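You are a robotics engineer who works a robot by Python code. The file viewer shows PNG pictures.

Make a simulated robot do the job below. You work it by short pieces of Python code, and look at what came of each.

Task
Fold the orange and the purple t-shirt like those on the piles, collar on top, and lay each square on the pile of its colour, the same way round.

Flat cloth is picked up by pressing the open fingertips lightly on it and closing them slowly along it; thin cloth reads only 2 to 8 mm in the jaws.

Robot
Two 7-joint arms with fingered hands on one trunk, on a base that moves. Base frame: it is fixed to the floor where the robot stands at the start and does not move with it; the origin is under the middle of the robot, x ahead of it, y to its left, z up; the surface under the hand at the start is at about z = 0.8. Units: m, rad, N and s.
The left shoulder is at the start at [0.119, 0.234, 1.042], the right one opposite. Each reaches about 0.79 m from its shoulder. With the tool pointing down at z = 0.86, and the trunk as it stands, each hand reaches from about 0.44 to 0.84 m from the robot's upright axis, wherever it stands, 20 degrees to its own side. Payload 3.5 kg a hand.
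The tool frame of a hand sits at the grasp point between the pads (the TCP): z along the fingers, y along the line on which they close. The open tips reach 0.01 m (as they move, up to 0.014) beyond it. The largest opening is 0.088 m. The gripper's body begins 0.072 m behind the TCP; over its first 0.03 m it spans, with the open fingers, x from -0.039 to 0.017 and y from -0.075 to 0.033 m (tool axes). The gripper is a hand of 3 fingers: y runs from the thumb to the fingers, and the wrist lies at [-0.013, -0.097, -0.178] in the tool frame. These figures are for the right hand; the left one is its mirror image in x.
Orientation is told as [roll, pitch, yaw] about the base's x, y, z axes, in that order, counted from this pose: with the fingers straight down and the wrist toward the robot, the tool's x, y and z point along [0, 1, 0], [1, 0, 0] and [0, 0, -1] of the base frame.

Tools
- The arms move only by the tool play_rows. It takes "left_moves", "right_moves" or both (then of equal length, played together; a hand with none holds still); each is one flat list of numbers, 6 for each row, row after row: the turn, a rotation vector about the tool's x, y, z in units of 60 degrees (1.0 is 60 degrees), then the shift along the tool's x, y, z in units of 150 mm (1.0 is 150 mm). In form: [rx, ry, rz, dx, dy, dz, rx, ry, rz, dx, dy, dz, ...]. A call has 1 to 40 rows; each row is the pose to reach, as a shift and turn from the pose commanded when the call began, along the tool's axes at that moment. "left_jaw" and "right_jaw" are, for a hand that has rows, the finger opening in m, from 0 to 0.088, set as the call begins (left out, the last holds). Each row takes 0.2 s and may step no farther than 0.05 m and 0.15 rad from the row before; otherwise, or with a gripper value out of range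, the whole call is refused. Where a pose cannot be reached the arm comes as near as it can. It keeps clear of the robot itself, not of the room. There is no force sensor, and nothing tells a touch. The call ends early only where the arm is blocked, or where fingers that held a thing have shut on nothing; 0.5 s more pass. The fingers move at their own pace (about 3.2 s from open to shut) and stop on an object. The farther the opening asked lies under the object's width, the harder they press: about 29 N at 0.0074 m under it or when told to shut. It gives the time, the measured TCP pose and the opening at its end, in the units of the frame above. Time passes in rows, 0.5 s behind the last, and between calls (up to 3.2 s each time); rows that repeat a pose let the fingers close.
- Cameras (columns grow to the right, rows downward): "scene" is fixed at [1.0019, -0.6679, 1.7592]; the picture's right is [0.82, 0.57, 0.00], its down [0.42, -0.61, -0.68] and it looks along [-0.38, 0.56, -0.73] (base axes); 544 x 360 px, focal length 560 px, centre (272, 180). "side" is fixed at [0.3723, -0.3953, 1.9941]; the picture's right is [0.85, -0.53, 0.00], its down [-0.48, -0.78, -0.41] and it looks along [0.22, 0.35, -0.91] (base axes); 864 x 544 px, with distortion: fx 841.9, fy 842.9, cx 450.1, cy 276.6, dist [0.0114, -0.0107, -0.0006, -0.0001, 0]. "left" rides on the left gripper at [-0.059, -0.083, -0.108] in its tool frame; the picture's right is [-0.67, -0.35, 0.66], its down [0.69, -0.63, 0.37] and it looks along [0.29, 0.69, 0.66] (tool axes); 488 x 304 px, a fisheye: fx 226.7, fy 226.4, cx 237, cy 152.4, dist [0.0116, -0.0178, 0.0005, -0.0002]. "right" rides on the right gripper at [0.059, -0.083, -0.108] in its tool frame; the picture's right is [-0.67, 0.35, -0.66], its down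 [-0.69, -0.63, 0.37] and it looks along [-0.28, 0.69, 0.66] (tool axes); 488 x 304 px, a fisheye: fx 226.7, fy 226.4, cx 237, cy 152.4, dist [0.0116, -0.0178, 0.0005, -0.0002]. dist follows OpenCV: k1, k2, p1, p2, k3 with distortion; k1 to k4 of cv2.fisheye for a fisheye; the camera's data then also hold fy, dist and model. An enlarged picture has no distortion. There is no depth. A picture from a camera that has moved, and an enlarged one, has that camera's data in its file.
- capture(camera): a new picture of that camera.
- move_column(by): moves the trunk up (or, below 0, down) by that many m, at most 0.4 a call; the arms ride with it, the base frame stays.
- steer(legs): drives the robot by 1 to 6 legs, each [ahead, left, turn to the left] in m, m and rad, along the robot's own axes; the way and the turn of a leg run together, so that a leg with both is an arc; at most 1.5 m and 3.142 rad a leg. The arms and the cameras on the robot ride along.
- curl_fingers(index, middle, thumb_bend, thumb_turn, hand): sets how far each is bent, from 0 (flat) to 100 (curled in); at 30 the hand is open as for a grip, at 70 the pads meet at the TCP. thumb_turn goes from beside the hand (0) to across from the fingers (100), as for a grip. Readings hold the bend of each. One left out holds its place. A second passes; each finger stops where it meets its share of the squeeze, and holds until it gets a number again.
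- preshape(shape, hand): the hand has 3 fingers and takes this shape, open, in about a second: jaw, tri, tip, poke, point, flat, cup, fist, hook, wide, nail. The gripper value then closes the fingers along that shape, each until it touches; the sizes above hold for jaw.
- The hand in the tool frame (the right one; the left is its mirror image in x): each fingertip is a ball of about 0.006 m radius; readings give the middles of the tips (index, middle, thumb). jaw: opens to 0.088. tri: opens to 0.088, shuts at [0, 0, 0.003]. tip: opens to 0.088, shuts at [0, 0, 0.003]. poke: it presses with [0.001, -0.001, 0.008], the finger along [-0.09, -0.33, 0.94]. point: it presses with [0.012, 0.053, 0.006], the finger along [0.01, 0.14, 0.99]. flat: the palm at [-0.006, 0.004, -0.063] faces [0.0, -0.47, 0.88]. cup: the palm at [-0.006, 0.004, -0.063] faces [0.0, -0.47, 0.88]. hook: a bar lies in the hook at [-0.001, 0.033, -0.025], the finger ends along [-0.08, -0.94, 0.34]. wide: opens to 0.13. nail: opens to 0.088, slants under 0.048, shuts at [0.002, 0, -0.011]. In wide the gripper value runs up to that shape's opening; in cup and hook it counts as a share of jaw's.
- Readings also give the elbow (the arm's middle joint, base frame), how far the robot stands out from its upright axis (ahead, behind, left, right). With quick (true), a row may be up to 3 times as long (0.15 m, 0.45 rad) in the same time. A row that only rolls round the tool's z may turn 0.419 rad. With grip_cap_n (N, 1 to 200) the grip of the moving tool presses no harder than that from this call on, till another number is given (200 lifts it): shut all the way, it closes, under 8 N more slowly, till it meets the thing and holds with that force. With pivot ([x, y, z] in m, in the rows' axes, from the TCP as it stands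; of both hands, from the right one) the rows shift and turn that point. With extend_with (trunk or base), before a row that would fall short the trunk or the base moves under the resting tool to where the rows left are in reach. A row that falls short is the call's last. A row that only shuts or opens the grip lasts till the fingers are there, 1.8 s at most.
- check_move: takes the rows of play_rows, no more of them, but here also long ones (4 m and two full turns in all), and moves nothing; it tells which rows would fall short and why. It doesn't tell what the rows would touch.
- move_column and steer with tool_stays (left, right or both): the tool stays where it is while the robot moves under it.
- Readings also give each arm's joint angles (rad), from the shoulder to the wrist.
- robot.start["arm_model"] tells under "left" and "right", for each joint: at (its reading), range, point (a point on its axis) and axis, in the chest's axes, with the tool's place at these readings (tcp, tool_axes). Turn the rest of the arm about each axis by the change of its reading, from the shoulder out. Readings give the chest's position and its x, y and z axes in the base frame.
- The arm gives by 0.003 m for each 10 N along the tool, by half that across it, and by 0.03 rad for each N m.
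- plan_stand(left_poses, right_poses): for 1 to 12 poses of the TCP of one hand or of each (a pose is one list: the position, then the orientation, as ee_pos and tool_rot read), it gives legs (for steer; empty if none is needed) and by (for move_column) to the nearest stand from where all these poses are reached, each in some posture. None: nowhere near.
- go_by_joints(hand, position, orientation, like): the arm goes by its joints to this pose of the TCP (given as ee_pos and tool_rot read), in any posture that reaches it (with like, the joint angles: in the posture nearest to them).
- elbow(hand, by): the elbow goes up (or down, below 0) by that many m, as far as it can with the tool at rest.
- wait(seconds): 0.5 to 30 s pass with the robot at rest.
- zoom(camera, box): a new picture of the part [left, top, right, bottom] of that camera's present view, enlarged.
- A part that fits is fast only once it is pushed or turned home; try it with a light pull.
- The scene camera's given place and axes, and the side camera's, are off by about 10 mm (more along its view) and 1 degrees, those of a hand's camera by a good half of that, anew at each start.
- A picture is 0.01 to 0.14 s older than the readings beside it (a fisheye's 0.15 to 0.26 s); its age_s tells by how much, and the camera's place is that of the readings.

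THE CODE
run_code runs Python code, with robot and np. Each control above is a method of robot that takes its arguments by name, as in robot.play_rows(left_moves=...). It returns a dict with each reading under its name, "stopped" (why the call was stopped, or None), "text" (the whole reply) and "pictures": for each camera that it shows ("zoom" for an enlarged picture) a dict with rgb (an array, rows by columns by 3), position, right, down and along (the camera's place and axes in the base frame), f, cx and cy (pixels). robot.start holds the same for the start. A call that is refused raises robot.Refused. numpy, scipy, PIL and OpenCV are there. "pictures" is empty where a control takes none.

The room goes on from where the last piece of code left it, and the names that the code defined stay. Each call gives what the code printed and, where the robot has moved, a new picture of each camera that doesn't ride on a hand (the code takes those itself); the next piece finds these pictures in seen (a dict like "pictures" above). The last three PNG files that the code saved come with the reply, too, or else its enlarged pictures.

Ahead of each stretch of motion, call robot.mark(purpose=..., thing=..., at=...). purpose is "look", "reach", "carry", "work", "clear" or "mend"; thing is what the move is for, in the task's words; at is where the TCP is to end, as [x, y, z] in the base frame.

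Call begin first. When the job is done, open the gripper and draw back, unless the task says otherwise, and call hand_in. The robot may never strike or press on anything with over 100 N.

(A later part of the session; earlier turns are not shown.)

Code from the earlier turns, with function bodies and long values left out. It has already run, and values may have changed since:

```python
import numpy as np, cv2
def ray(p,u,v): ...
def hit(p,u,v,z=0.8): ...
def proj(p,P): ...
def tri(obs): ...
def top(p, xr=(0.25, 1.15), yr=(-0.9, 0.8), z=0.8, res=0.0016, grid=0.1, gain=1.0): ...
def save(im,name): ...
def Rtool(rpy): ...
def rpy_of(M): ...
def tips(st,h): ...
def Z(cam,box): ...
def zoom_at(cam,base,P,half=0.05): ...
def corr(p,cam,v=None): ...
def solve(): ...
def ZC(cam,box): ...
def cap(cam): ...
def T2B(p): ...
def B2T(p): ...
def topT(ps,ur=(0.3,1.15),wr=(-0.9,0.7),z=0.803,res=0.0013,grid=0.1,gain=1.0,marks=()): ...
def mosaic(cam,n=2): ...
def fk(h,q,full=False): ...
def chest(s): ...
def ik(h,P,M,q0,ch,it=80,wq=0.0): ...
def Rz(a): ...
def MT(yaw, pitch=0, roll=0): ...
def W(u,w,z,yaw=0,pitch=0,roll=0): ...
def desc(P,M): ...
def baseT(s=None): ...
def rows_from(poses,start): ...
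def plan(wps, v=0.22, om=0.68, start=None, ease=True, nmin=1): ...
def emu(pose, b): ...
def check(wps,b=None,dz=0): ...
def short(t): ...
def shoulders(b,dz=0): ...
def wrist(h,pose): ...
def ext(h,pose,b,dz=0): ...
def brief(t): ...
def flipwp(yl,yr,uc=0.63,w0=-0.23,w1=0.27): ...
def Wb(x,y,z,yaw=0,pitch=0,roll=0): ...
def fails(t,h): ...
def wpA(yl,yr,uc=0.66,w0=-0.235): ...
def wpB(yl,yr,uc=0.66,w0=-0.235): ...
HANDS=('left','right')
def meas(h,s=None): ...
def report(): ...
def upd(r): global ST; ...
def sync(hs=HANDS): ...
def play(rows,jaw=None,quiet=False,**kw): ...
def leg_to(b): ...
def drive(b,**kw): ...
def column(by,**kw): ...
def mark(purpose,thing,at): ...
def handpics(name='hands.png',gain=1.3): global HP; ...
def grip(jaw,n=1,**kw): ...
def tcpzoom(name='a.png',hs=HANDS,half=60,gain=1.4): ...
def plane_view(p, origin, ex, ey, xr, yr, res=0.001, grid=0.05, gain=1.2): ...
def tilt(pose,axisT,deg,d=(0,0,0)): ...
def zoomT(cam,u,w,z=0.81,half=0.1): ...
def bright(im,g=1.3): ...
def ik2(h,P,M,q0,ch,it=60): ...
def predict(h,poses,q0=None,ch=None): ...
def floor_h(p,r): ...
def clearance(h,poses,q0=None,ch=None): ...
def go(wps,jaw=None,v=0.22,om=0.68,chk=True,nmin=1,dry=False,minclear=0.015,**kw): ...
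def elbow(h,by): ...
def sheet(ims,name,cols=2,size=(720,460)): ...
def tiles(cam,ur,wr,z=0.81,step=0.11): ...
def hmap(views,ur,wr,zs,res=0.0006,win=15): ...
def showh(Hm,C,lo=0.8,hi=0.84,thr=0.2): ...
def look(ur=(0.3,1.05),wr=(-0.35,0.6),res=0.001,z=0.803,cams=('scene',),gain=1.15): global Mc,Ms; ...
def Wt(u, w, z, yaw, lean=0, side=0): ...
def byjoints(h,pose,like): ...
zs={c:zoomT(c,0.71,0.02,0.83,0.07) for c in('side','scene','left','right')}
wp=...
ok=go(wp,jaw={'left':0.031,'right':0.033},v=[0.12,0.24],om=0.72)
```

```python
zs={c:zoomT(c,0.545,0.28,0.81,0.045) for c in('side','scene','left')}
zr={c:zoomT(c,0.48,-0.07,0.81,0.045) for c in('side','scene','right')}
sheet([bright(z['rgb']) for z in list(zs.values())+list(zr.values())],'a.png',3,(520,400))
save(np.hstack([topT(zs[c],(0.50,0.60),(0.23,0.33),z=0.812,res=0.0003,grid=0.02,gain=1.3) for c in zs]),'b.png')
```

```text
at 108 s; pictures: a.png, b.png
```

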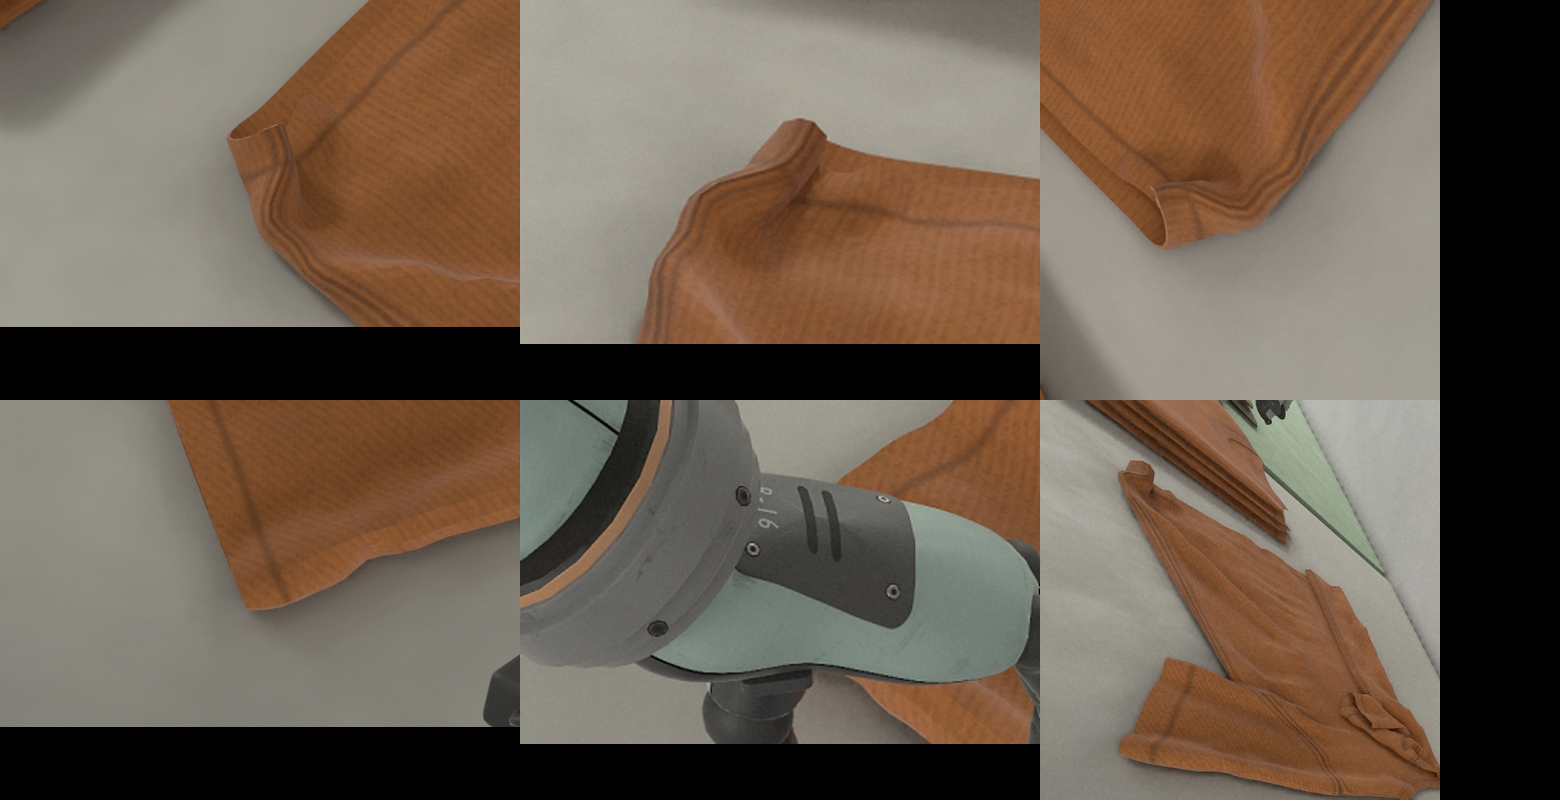

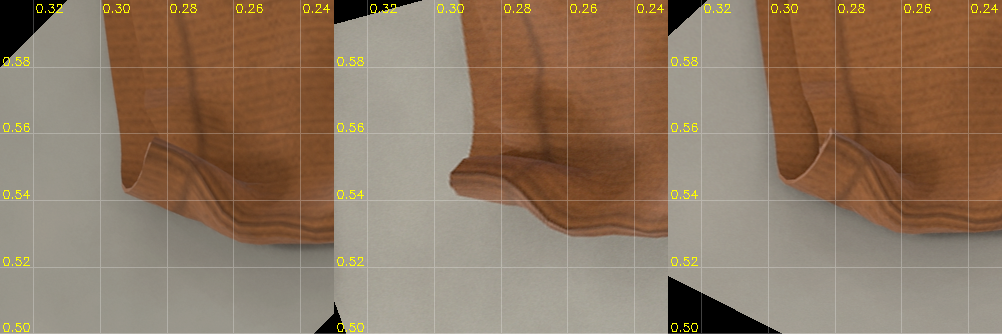

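```python
app={'left':[Wt(0.555,0.27,0.87,-20,0),Wt(0.544,0.274,0.84,-20,0),Wt(0.544,0.274,0.8085,-20,0)],
     'right':[Wt(0.50,-0.11,0.89,26,0),Wt(0.476,-0.076,0.838,24,0),Wt(0.476,-0.076,0.808,24,0)]}
fold={'left':[Wt(0.556,0.275,0.835,-18,-4),Wt(0.59,0.278,0.852,-14,-14),Wt(0.625,0.281,0.845,-10,-24),Wt(0.648,0.282,0.83,-8,-30)],
      'right':[Wt(0.505,-0.074,0.85,24,-2),Wt(0.60,-0.066,0.895,20,-10),Wt(0.69,-0.058,0.882,14,-18),Wt(0.745,-0.053,0.848,8,-24)]}
go({h:app[h]+fold[h] for h in HANDS},dry=True)
print([ext(h,fold[h][-1],baseT()) for h in HANDS])
```

```text
left rows 15 clear (0.078, 'hand', 6) end q [ 2.05  0.97 -2.01  1.22  2.46 -1.23  0.65] elbow [0.4  0.4  1.13] ikerr 0.0
right rows 15 clear (0.077, 'hand', 6) end q [ 1.82  0.52 -1.29  0.63  2.02 -1.6   0.91] elbow [ 0.47 -0.2   1.05] ikerr 0.0091
dry ok
[0.512, 0.574]
at 108 s; pictures: scene, side
```

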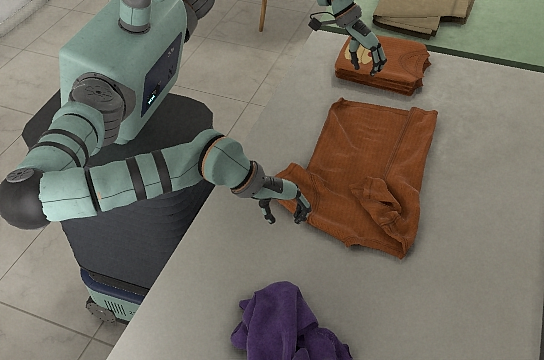

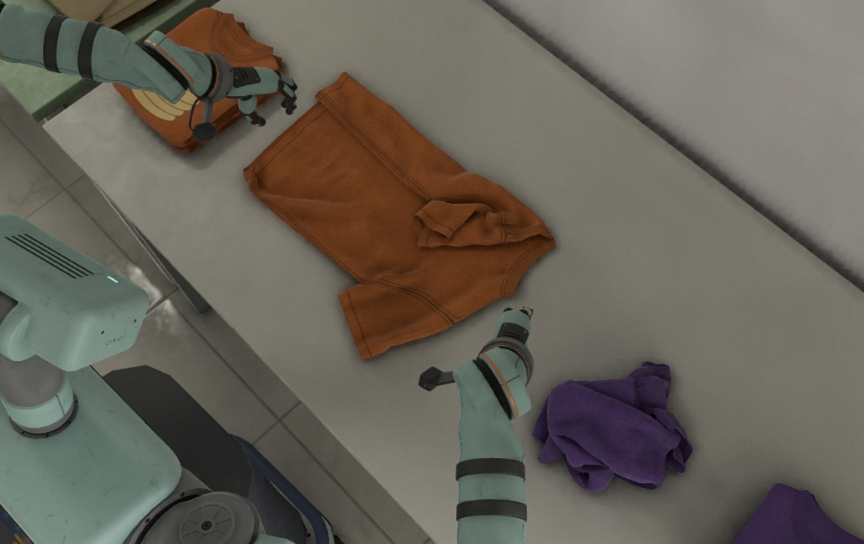

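```python
mark('reach','orange t-shirt',[0.476,-0.076,0.808])
ok=go(app,v=[0.2,0.14,0.05])
if ok:
    tcpzoom('a.png',half=55)
    # the thumb does most of the closing: the hand follows inward meanwhile
    rows=plan({'left':[Wt(0.548,0.273,0.8085,-20,0)],'right':[Wt(0.483,-0.073,0.808,24,0)]},v=0.02,nmin=6,ease=False)
    play(rows,{'left':0.0,'right':0.0})
    tcpzoom('b.png',half=55)
```

```text
t 110.2 stopped None base [0.04  0.023 3.071] trunk [-0.123, 0.332]
left [0.5432, 0.274, 0.8113, -19.9, 0.4, -0.0] err [-0.8 -0.   2.8] grip 0.0298 bend [56.0, 56.0, 57.0, 100.0] q [2.014, 1.487, -2.004, 2.196, 1.114, -0.714, 1.295]
right [0.4753, -0.0752, 0.811, 24.3, 0.5, -0.2] err [-0.7  0.8  3. ] grip 0.032 bend [55.0, 55.0, 56.0, 100.0] q [1.419, 1.206, -1.234, 2.506, 1.21, -1.566, 1.827]
t 111.9 stopped None base [0.04  0.023 3.071] trunk [-0.123, 0.332]
left [0.5475, 0.273, 0.8117, -20.0, 0.5, 0.0] err [-0.5 -0.   3.2] grip 0.0 bend [69.0, 71.0, 70.0, 100.0] q [2.016, 1.477, -2.002, 2.18, 1.124, -0.709, 1.286]
right [0.4828, -0.0725, 0.8115, 24.3, 0.5, -0.2] err [-0.2  0.5  3.5] grip 0.0 bend [69.0, 70.0, 32.0, 100.0] q [1.424, 1.194, -1.23, 2.477, 1.216, -1.555, 1.806]
at 112 s; pictures: scene, side, a.png, b.png
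```

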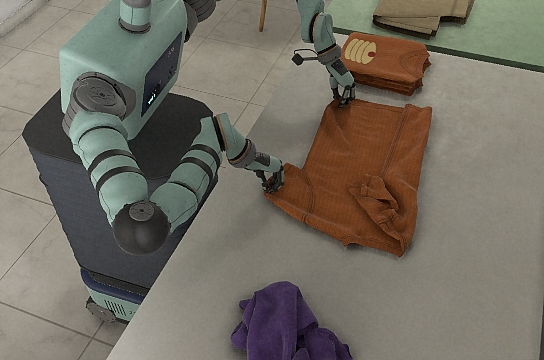

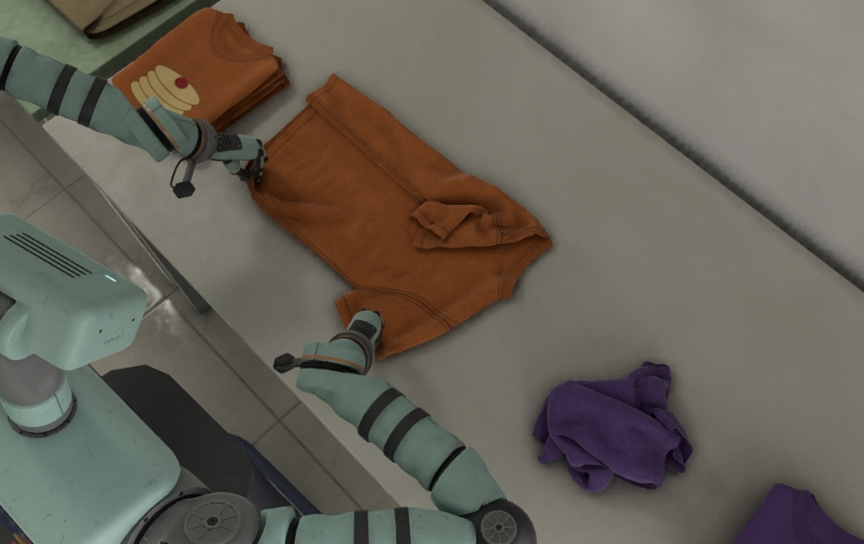

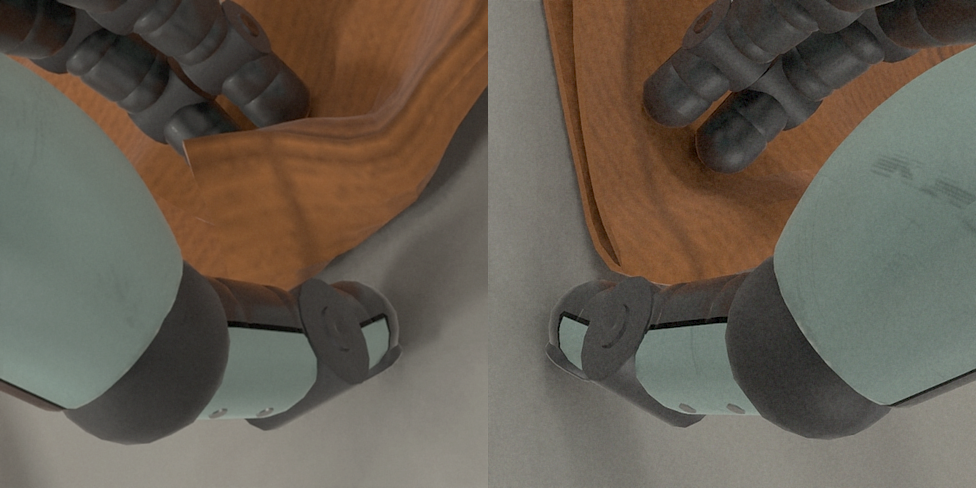

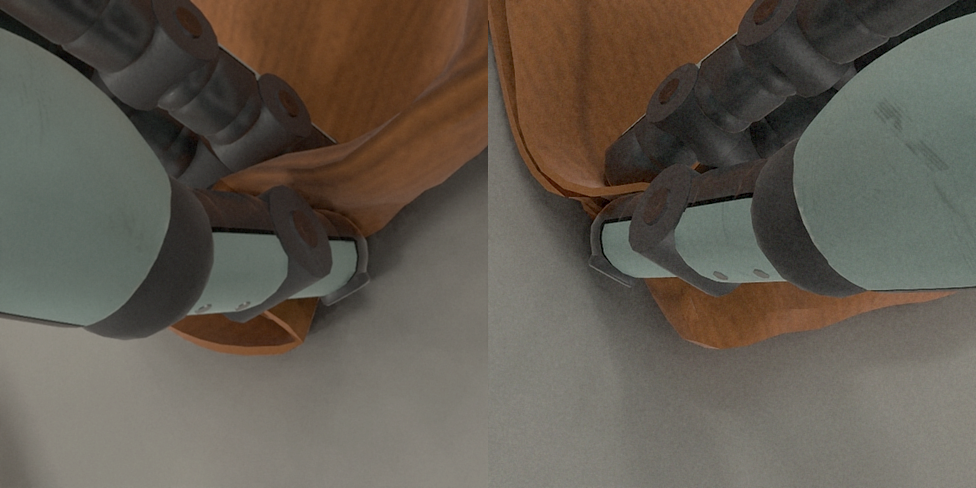

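```python
mark('work','orange t-shirt',[0.735,-0.055,0.848])
fold={'left':[Wt(0.553,0.276,0.832,-18,-3),Wt(0.575,0.279,0.846,-15,-12),Wt(0.598,0.282,0.846,-12,-20),Wt(0.618,0.284,0.838,-10,-27)],
      'right':[Wt(0.505,-0.072,0.845,24,-2),Wt(0.575,-0.067,0.882,21,-8),Wt(0.645,-0.061,0.882,17,-14),Wt(0.705,-0.056,0.862,12,-20)]}
ok=go(fold,v=0.11,om=0.5)
look((0.45,0.90),(-0.25,0.40),0.0007,cams=('scene','side'),z=0.81)
```

```text
t 115.7 stopped None base [0.04  0.023 3.071] trunk [-0.123, 0.332]
left [0.6173, 0.2844, 0.8387, -11.3, -26.1, -5.2] err [-0.7  0.4  0.7] grip 0.0 bend [69.0, 72.0, 70.0, 100.0] q [2.1, 1.134, -1.995, 1.508, 2.297, -1.129, 0.735]
right [0.7044, -0.0556, 0.863, 12.9, -19.2, 4.2] err [-0.6  0.4  1. ] grip 0.0 bend [70.0, 71.0, 70.0, 100.0] q [1.733, 0.78, -1.187, 1.204, 1.899, -1.606, 1.147]
at 116 s; pictures: scene, side, t_side.png, t_scene.png
```

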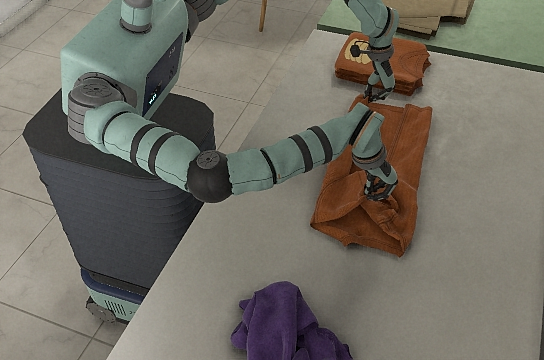

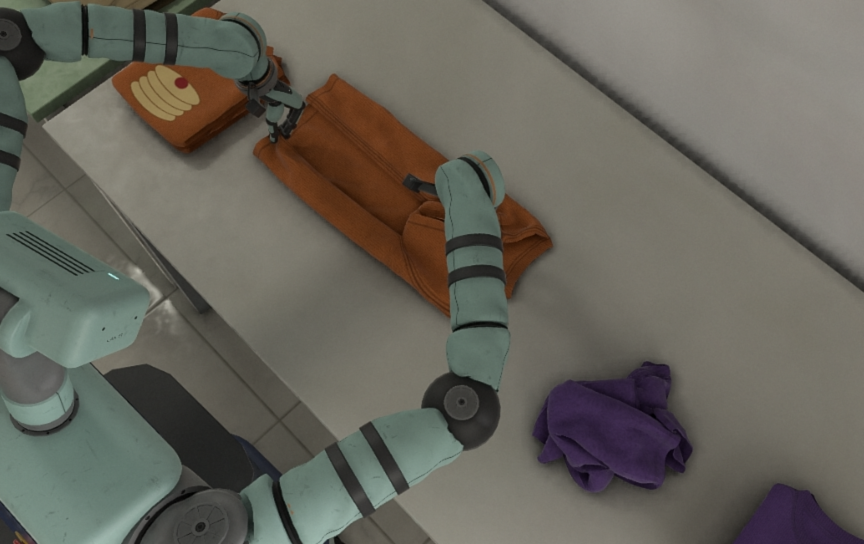

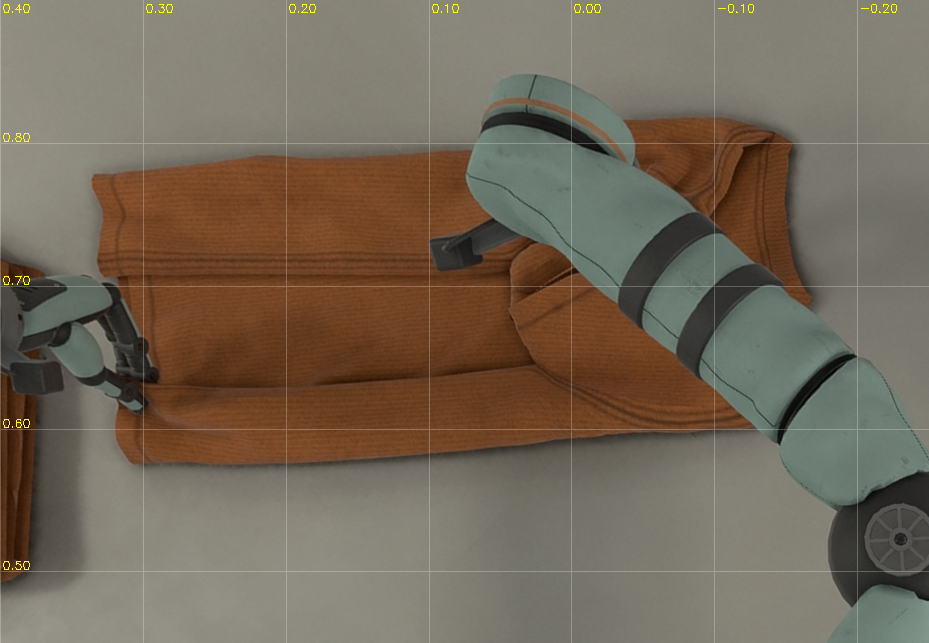

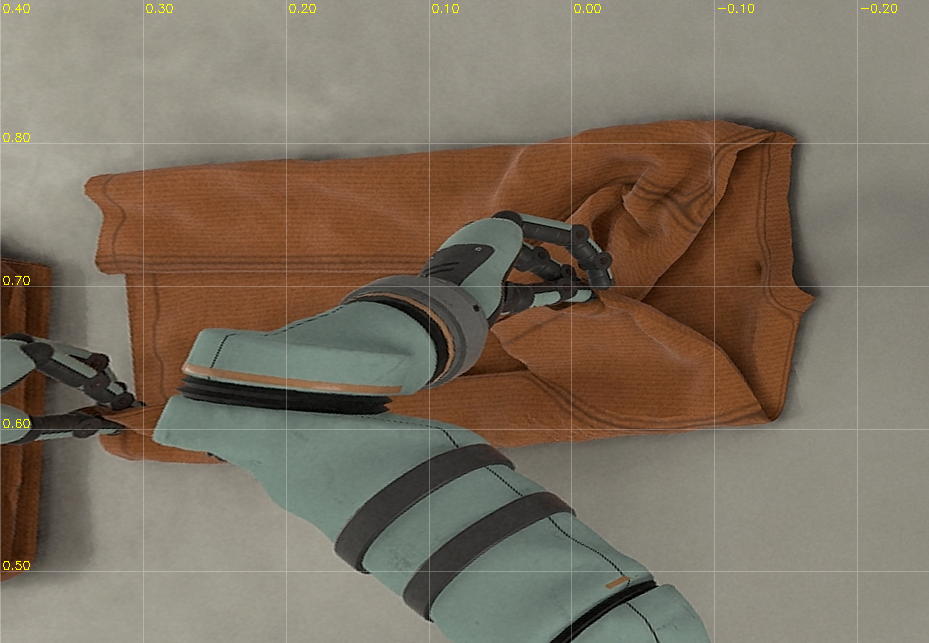

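```python
fold={'left':[Wt(0.632,0.285,0.833,-9,-30),Wt(0.643,0.286,0.826,-8,-33)],
      'right':[Wt(0.735,-0.052,0.853,10,-20),Wt(0.758,-0.048,0.842,8,-19)]}
ok=go(fold,v=0.06,om=0.5)
look((0.45,0.90),(-0.25,0.40),0.0007,cams=('scene','side'),z=0.81)
```

```text
t 117.9 stopped None base [0.04  0.023 3.071] trunk [-0.123, 0.332]
left [0.6426, 0.2863, 0.826, -9.8, -32.4, -5.2] err [-0.4  0.3  0. ] grip 0.0 bend [69.0, 72.0, 70.0, 100.0] q [2.023, 0.988, -1.963, 1.23, 2.468, -1.302, 0.674]
right [0.759, -0.0468, 0.8424, 8.4, -19.0, 2.7] err [1.  1.2 0.4] grip 0.0 bend [70.0, 71.0, 70.0, 100.0] q [1.772, 0.546, -1.18, 0.738, 1.836, -1.557, 0.958]
at 118 s; pictures: scene, side, t_side.png, t_scene.png
```

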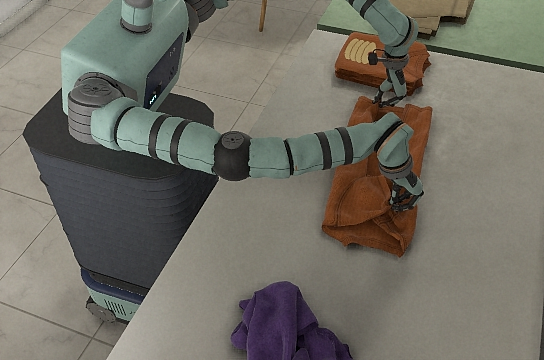

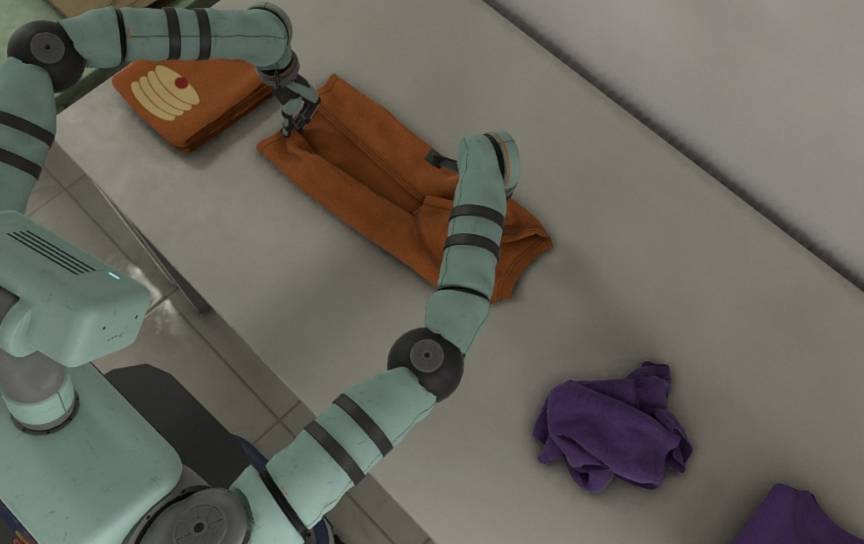

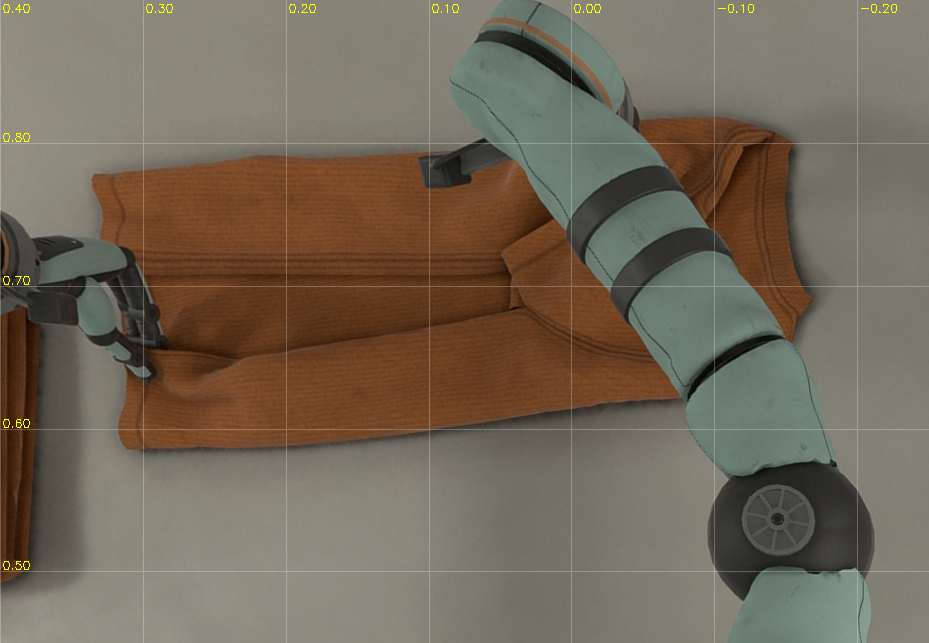

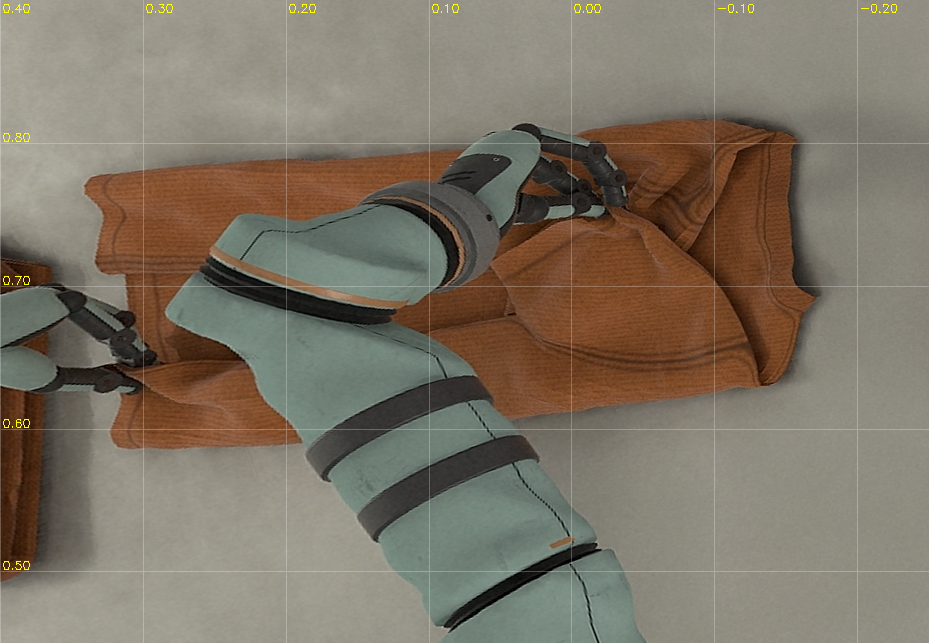

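```python
mark('clear','orange t-shirt',[0.66,0.26,0.90])
grip({'left':0.026,'right':0.026})
wp={'left':[Wt(0.664,0.287,0.848,-8,-31),Wt(0.66,0.24,0.92,-30,-8)],'right':[Wt(0.768,-0.05,0.866,8,-16),Wt(0.74,-0.19,0.93,35,0)]}
ok=go(wp,v=[0.08,0.2])
look((0.45,0.90),(-0.25,0.40),0.0007,cams=('scene','side'),z=0.81)
handpics()
```

```text
t 119.8 stopped None base [0.04  0.023 3.071] trunk [-0.123, 0.332]
left [0.6425, 0.2862, 0.8261, -9.7, -32.5, -5.2] err [-0.5  0.2  0.1] grip 0.0272 bend [58.0, 58.0, 57.0, 100.0] q [2.023, 0.988, -1.963, 1.23, 2.468, -1.302, 0.674]
right [0.758, -0.0489, 0.8429, 8.4, -18.9, 2.7] err [ 0.  -0.9  0.9] grip 0.0272 bend [58.0, 58.0, 57.0, 100.0] q [1.768, 0.559, -1.18, 0.756, 1.836, -1.559, 0.965]
t 122.6 stopped None base [0.04  0.023 3.071] trunk [-0.123, 0.332]
left [0.6596, 0.2396, 0.9212, -30.2, -6.9, -4.1] err [-0.4 -0.4  1.2] grip 0.0272 bend [58.0, 58.0, 57.0, 100.0] q [2.128, 1.185, -1.799, 1.529, 2.234, -0.991, 0.394]
right [0.7396, -0.1909, 0.93, 35.1, 0.3, 0.1] err [-0.4 -0.9  0. ] grip 0.0272 bend [58.0, 58.0, 57.0, 100.0] q [1.573, 1.133, -0.935, 1.312, 1.93, -1.34, 0.342]
at 123 s; pictures: scene, side, t_side.png, t_scene.png, hands.png
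```

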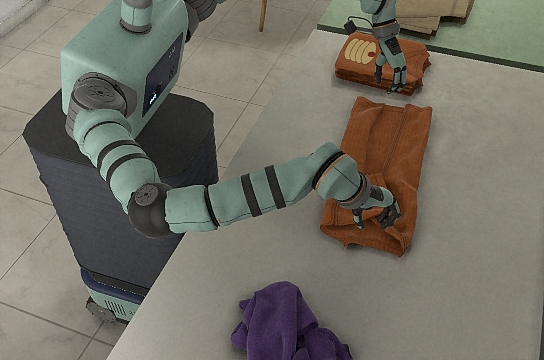

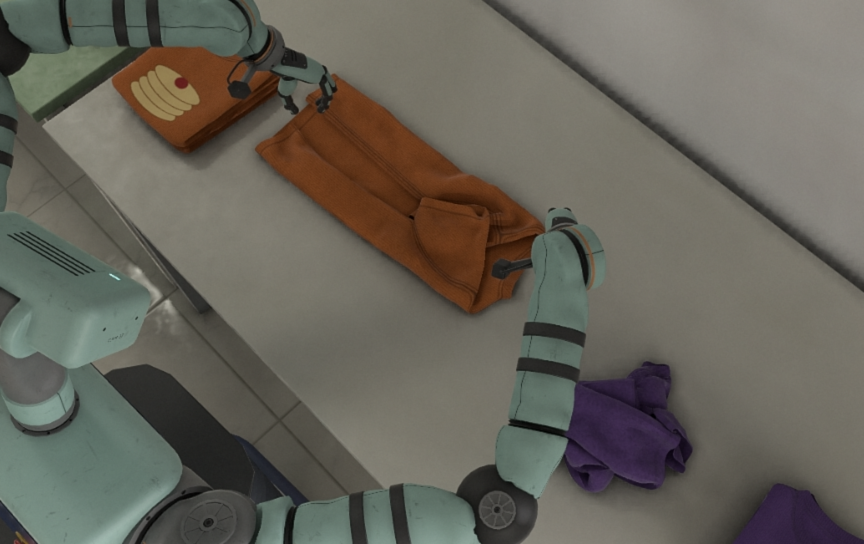

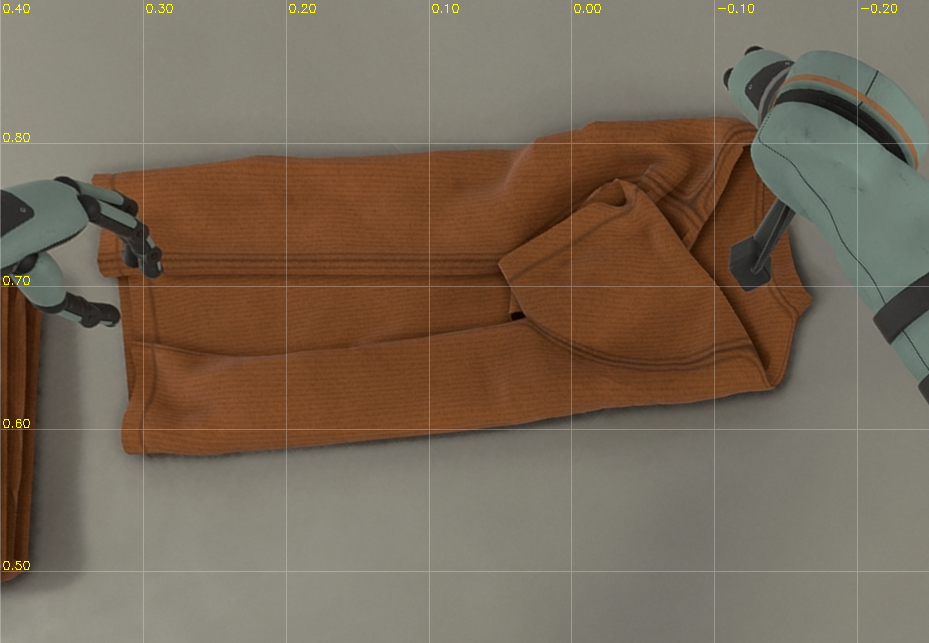

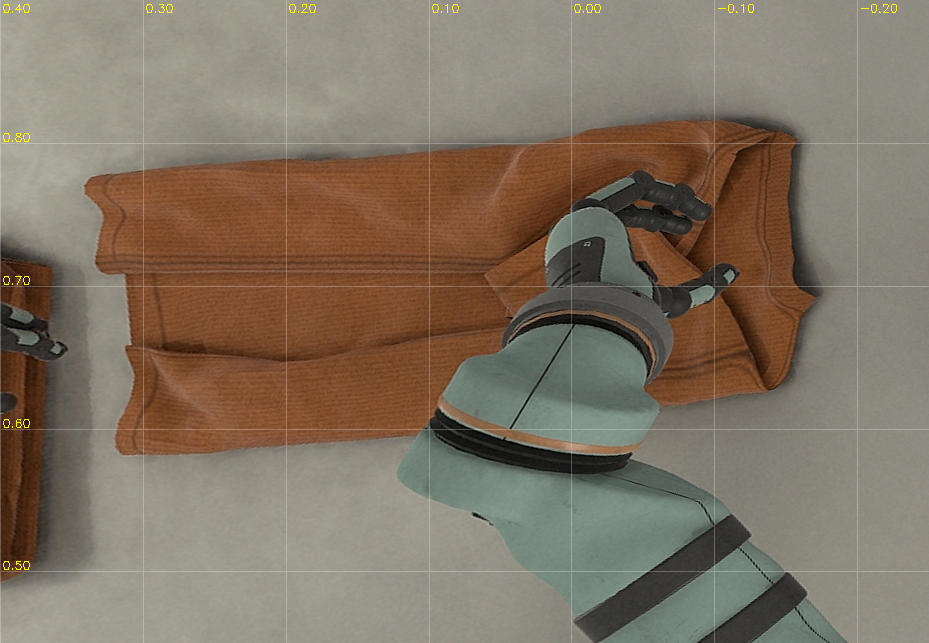

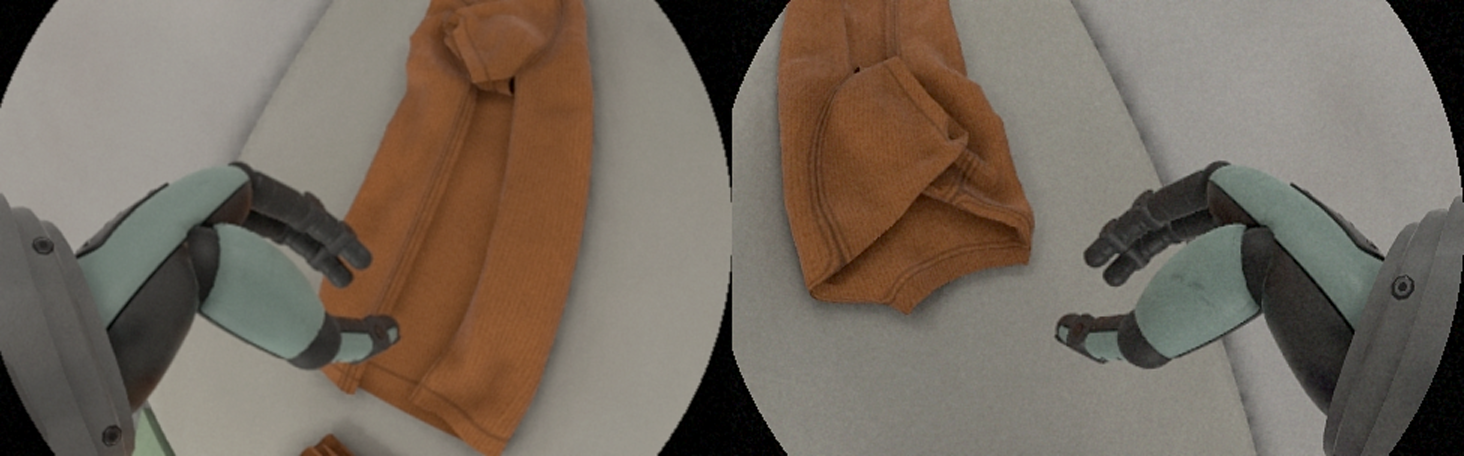

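```python
def halfwp(far='right'):
    near='left' if far=='right' else 'right'
    yw={'left':-82,'right':88}
    N=[(0.648,-0.13,0.87,0),(0.648,-0.13,0.812,0),(0.645,-0.09,0.87,-4),(0.636,0.02,0.895,-12),(0.627,0.13,0.89,-20),(0.619,0.22,0.865,-27),(0.614,0.283,0.837,-33)]
    F=[(0.792,-0.14,0.87,0),(0.792,-0.14,0.812,0),(0.789,-0.09,0.87,-4),(0.779,0.03,0.895,-12),(0.77,0.145,0.89,-20),(0.762,0.24,0.865,-27),(0.757,0.305,0.837,-33)]
    return {near:[Wt(u,w,z,yw[near],0,s) for u,w,z,s in N],far:[Wt(u,w,z,yw[far],0,s) for u,w,z,s in F]}
for far,bs in(('right',[(0.09,0.0,15),(0.09,0.03,20),(0.09,-0.02,30),(0.09,0.15,20),(0.09,0.12,30),(0.09,0.2,15)]),('left',[(0.09,0.0,-15),(0.09,0.1,-25),(0.09,0.2,-10)])):
    wp=halfwp(far)
    for b in bs:
        print(far,b,[ext('left',p,b) for p in wp['left'][1:]],[ext('right',p,b) for p in wp['right'][1:]],brief(check(wp,b)))
```

```text
right (0.09, 0.0, 15) [0.582, 0.553, 0.502, 0.483, 0.496, 0.523] [0.54, 0.534, 0.551, 0.602, 0.664, 0.719] left row 1, 2 [row 1: the arm would meet the robot's body] 0.01 0.017 | right row 5, 6, 7 [row 5: the arm is stretched] 0.019 0.017
right (0.09, 0.03, 20) [0.619, 0.588, 0.532, 0.505, 0.51, 0.532] [0.53, 0.518, 0.523, 0.565, 0.622, 0.675] left row 1, 2, 3 [row 1: the arm would meet the robot's body] 0.077 0.175 | right row 6, 7 [row 6: the arm is stretched] 0.048 0.052
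right (0.09, -0.02, 30) [0.636, 0.61, 0.566, 0.552, 0.565, 0.591] [0.5, 0.489, 0.499, 0.548, 0.609, 0.665] left row 1, 2, 3, 4 [row 1: the arm would meet the robot's body] 0.109 0.244 | right row 6, 7 [row 6: the arm is stretched] 0.025 0.035
right (0.09, 0.15, 20) [0.689, 0.652, 0.575, 0.521, 0.501, 0.506] [0.562, 0.537, 0.509, 0.52, 0.557, 0.598] left row 1, 2, 3, 4 [row 1: the arm would meet the robot's body] 0.192 0.349 | right row 7 [row 7: the arm is stretched] 0.01 0.017
right (0.09, 0.12, 30) [0.708, 0.674, 0.605, 0.56, 0.546, 0.554] [0.539, 0.512, 0.481, 0.492, 0.529, 0.571] left row 1, 2, 3, 4, 5 [row 1: the arm would meet the robot's body] 0.232 0.436
right (0.09, 0.2, 15) [0.703, 0.664, 0.578, 0.513, 0.483, 0.482] [0.591, 0.563, 0.526, 0.528, 0.556, 0.592] left row 1, 2, 3, 4 [row 1: the arm would meet the robot's body] 0.207 0.332
left (0.09, 0.0, -15) [0.579, 0.551, 0.514, 0.515, 0.543, 0.58] [0.517, 0.517, 0.549, 0.61, 0.676, 0.733] right row 5, 6, 7 [row 5: the arm would meet the robot's body] 0.061 0.087
left (0.09, 0.1, -25) [0.583, 0.548, 0.492, 0.474, 0.491, 0.522] [0.565, 0.556, 0.563, 0.6, 0.65, 0.698] right row 5, 6, 7 [row 5: the arm would meet the robot's body] 0.063 0.087
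left (0.09, 0.2, -10) [0.709, 0.666, 0.585, 0.534, 0.517, 0.525] [0.524, 0.504, 0.482, 0.496, 0.533, 0.575] left row 1, 2, 3, 4 [row 1: the arm is stretched] 0.161 0.262 | right row 7 [row 7: the arm would meet the robot's body] 0.012 0.017
at 123 s; pictures: scene, side
```

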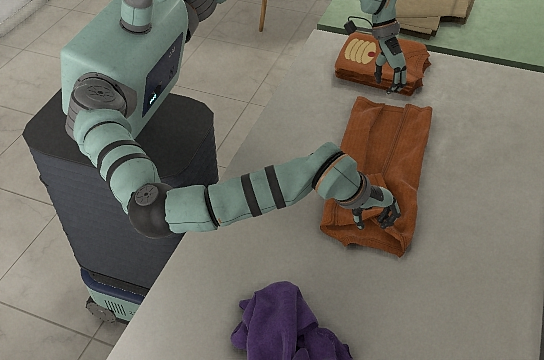

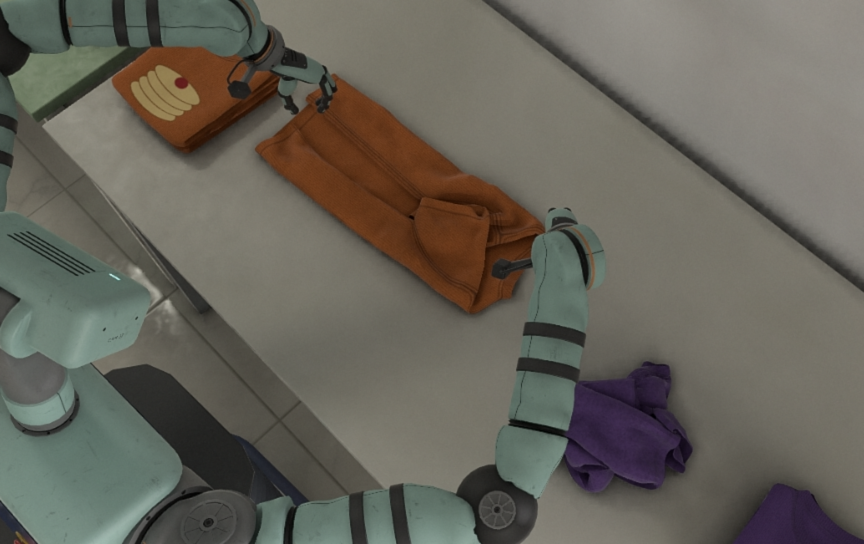

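```python
b=(0.088,-0.07,18)
wp=halfwp('right');print(brief(check({h:w[:3] for h,w in wp.items()},b)))
print(brief(check({h:w[-3:] for h,w in wp.items()},(0.088,0.2,18))))
mark('reach','orange t-shirt',[0.792,-0.14,0.81])
drive(b)
zs={c:zoomT(c,0.72,-0.13,0.81,0.11) for c in('side','scene')}
save(np.vstack([np.hstack([topT(zs[c],(0.60,0.85),(-0.20,-0.04),z=z,res=0.0004,grid=0.02,gain=1.3) for c in zs for z in(0.805,0.825)])]),'b.png')
```

```text
every row is in reach
every row is in reach
t 124.0 stopped None base [ 0.085 -0.072 18.082] trunk [-0.123, 0.332]
left [0.6302, 0.2984, 0.9219, -15.4, -6.8, -4.2] err [0. 0. 0.] grip 0.0272 bend [58.0, 58.0, 57.0, 100.0] q [2.128, 1.187, -1.801, 1.531, 2.234, -0.99, 0.396]
right [0.8171, -0.0979, 0.9315, 49.8, 0.1, -0.2] err [0. 0. 0.] grip 0.0272 bend [58.0, 58.0, 57.0, 100.0] q [1.574, 1.134, -0.937, 1.316, 1.929, -1.346, 0.346]
at 124 s; pictures: scene, side, b.png
```

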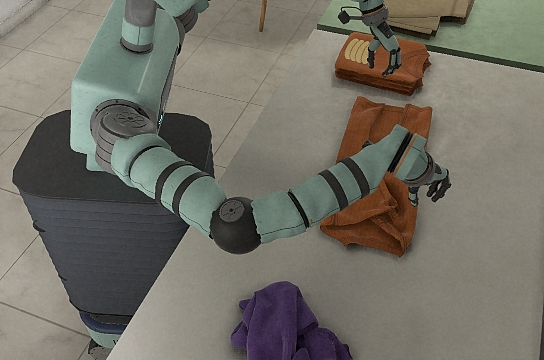

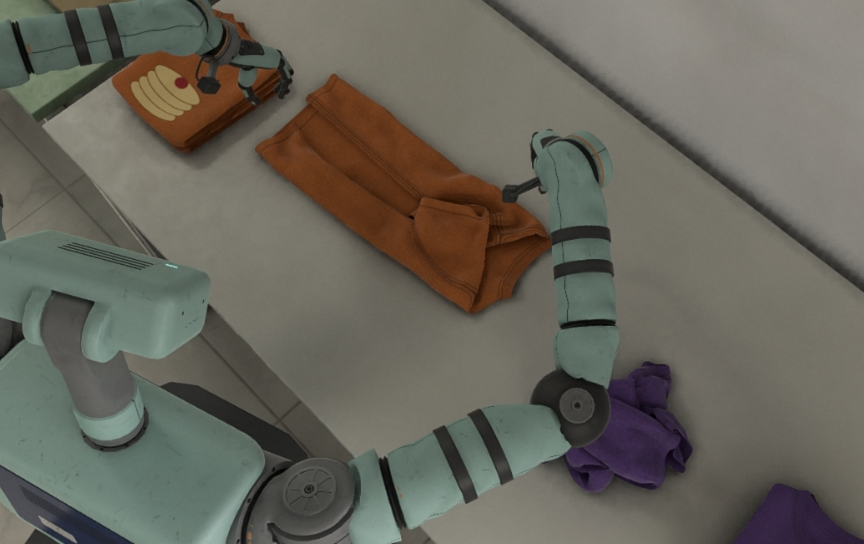

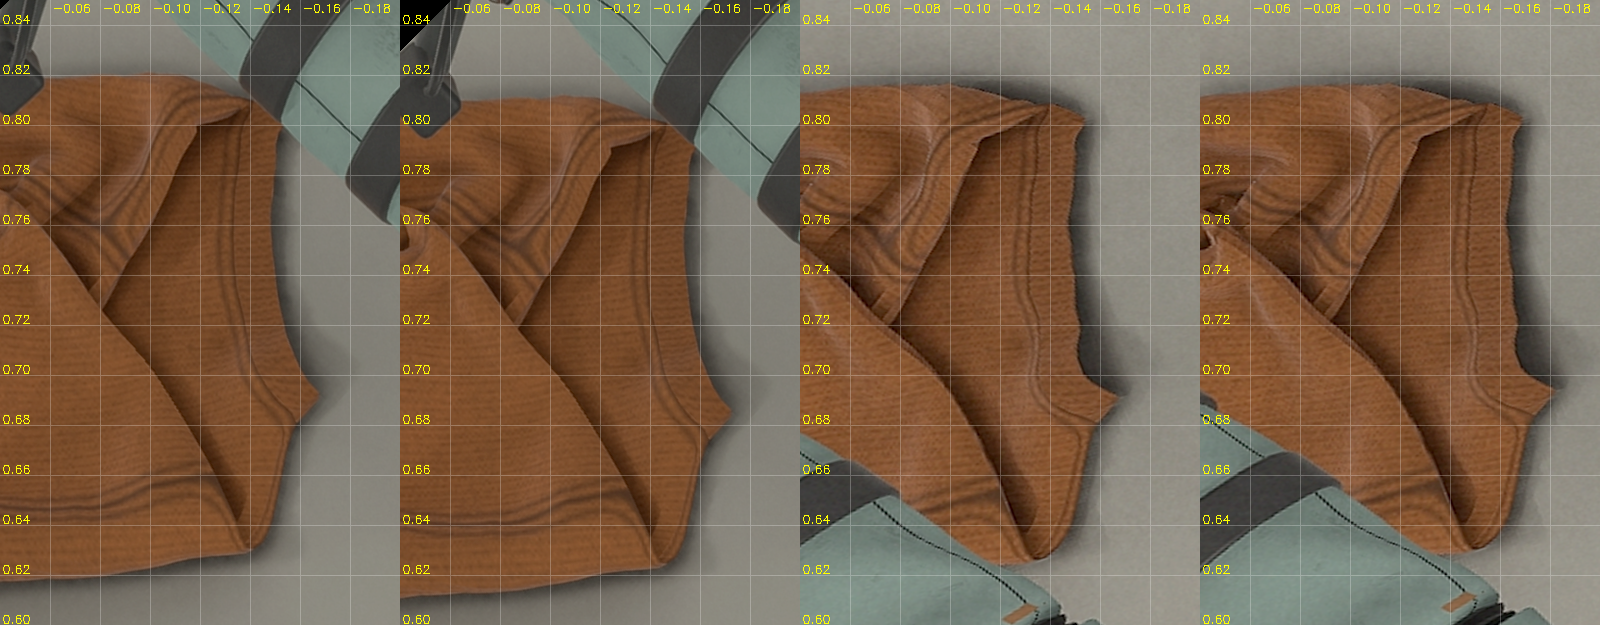

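```python
app={'left':[Wt(0.635,0.05,0.92,-58,0),Wt(0.649,-0.125,0.87,-82,0),Wt(0.650,-0.135,0.835,-84,0),Wt(0.650,-0.135,0.8092,-84,0)],
     'right':[Wt(0.805,-0.13,0.905,72,2),Wt(0.795,-0.138,0.865,88,0),Wt(0.794,-0.138,0.835,90,0),Wt(0.794,-0.138,0.8092,90,0)]}
ok=go(app,jaw={'left':0.033,'right':0.033},v=[0.24,0.2,0.1,0.05],om=0.72)
if ok:
    tcpzoom('a.png',half=55)
    rows=plan({'left':[Wt(0.650,-0.130,0.8092,-84,0)],'right':[Wt(0.794,-0.133,0.8092,90,0)]},v=0.02,nmin=6,ease=False)
    play(rows,{'left':0.0,'right':0.0})
    tcpzoom('b.png',half=55)
    save(bright(zoomT('scene',0.72,-0.13,0.81,0.1)['rgb']),'c.png')
```

```text
t 127.7 stopped None base [ 0.085 -0.072 18.082] trunk [-0.123, 0.332]
left [0.6511, -0.137, 0.8122, -83.9, -0.4, -0.1] err [ 1.1 -2.   3. ] grip 0.0317 bend [55.0, 55.0, 56.0, 100.0] q [1.895, 0.003, -1.382, 0.698, 2.391, -1.171, -0.539]
right [0.7943, -0.1395, 0.8118, 90.0, 0.6, -0.1] err [ 0.3 -1.5  2.6] grip 0.033 bend [56.0, 56.0, 55.0, 100.0] q [1.304, 1.005, -0.752, 1.051, 2.299, -1.557, -0.609]
t 131.3 stopped None base [ 0.085 -0.072 18.082] trunk [-0.123, 0.332]
left [0.6517, -0.1334, 0.812, -83.9, -0.2, -0.1] err [ 1.7 -3.4  2.8] grip 0.0 bend [71.0, 72.0, 65.0, 100.0] q [1.89, 0.026, -1.382, 0.735, 2.384, -1.161, -0.534]
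right [0.7952, -0.1348, 0.809, 90.1, 0.1, 0.1] err [ 1.2 -1.8 -0.2] grip 0.0 bend [74.0, 75.0, 70.0, 100.0] q [1.312, 0.993, -0.761, 1.047, 2.288, -1.557, -0.599]
at 132 s; pictures: scene, side, a.png, b.png, c.png
```

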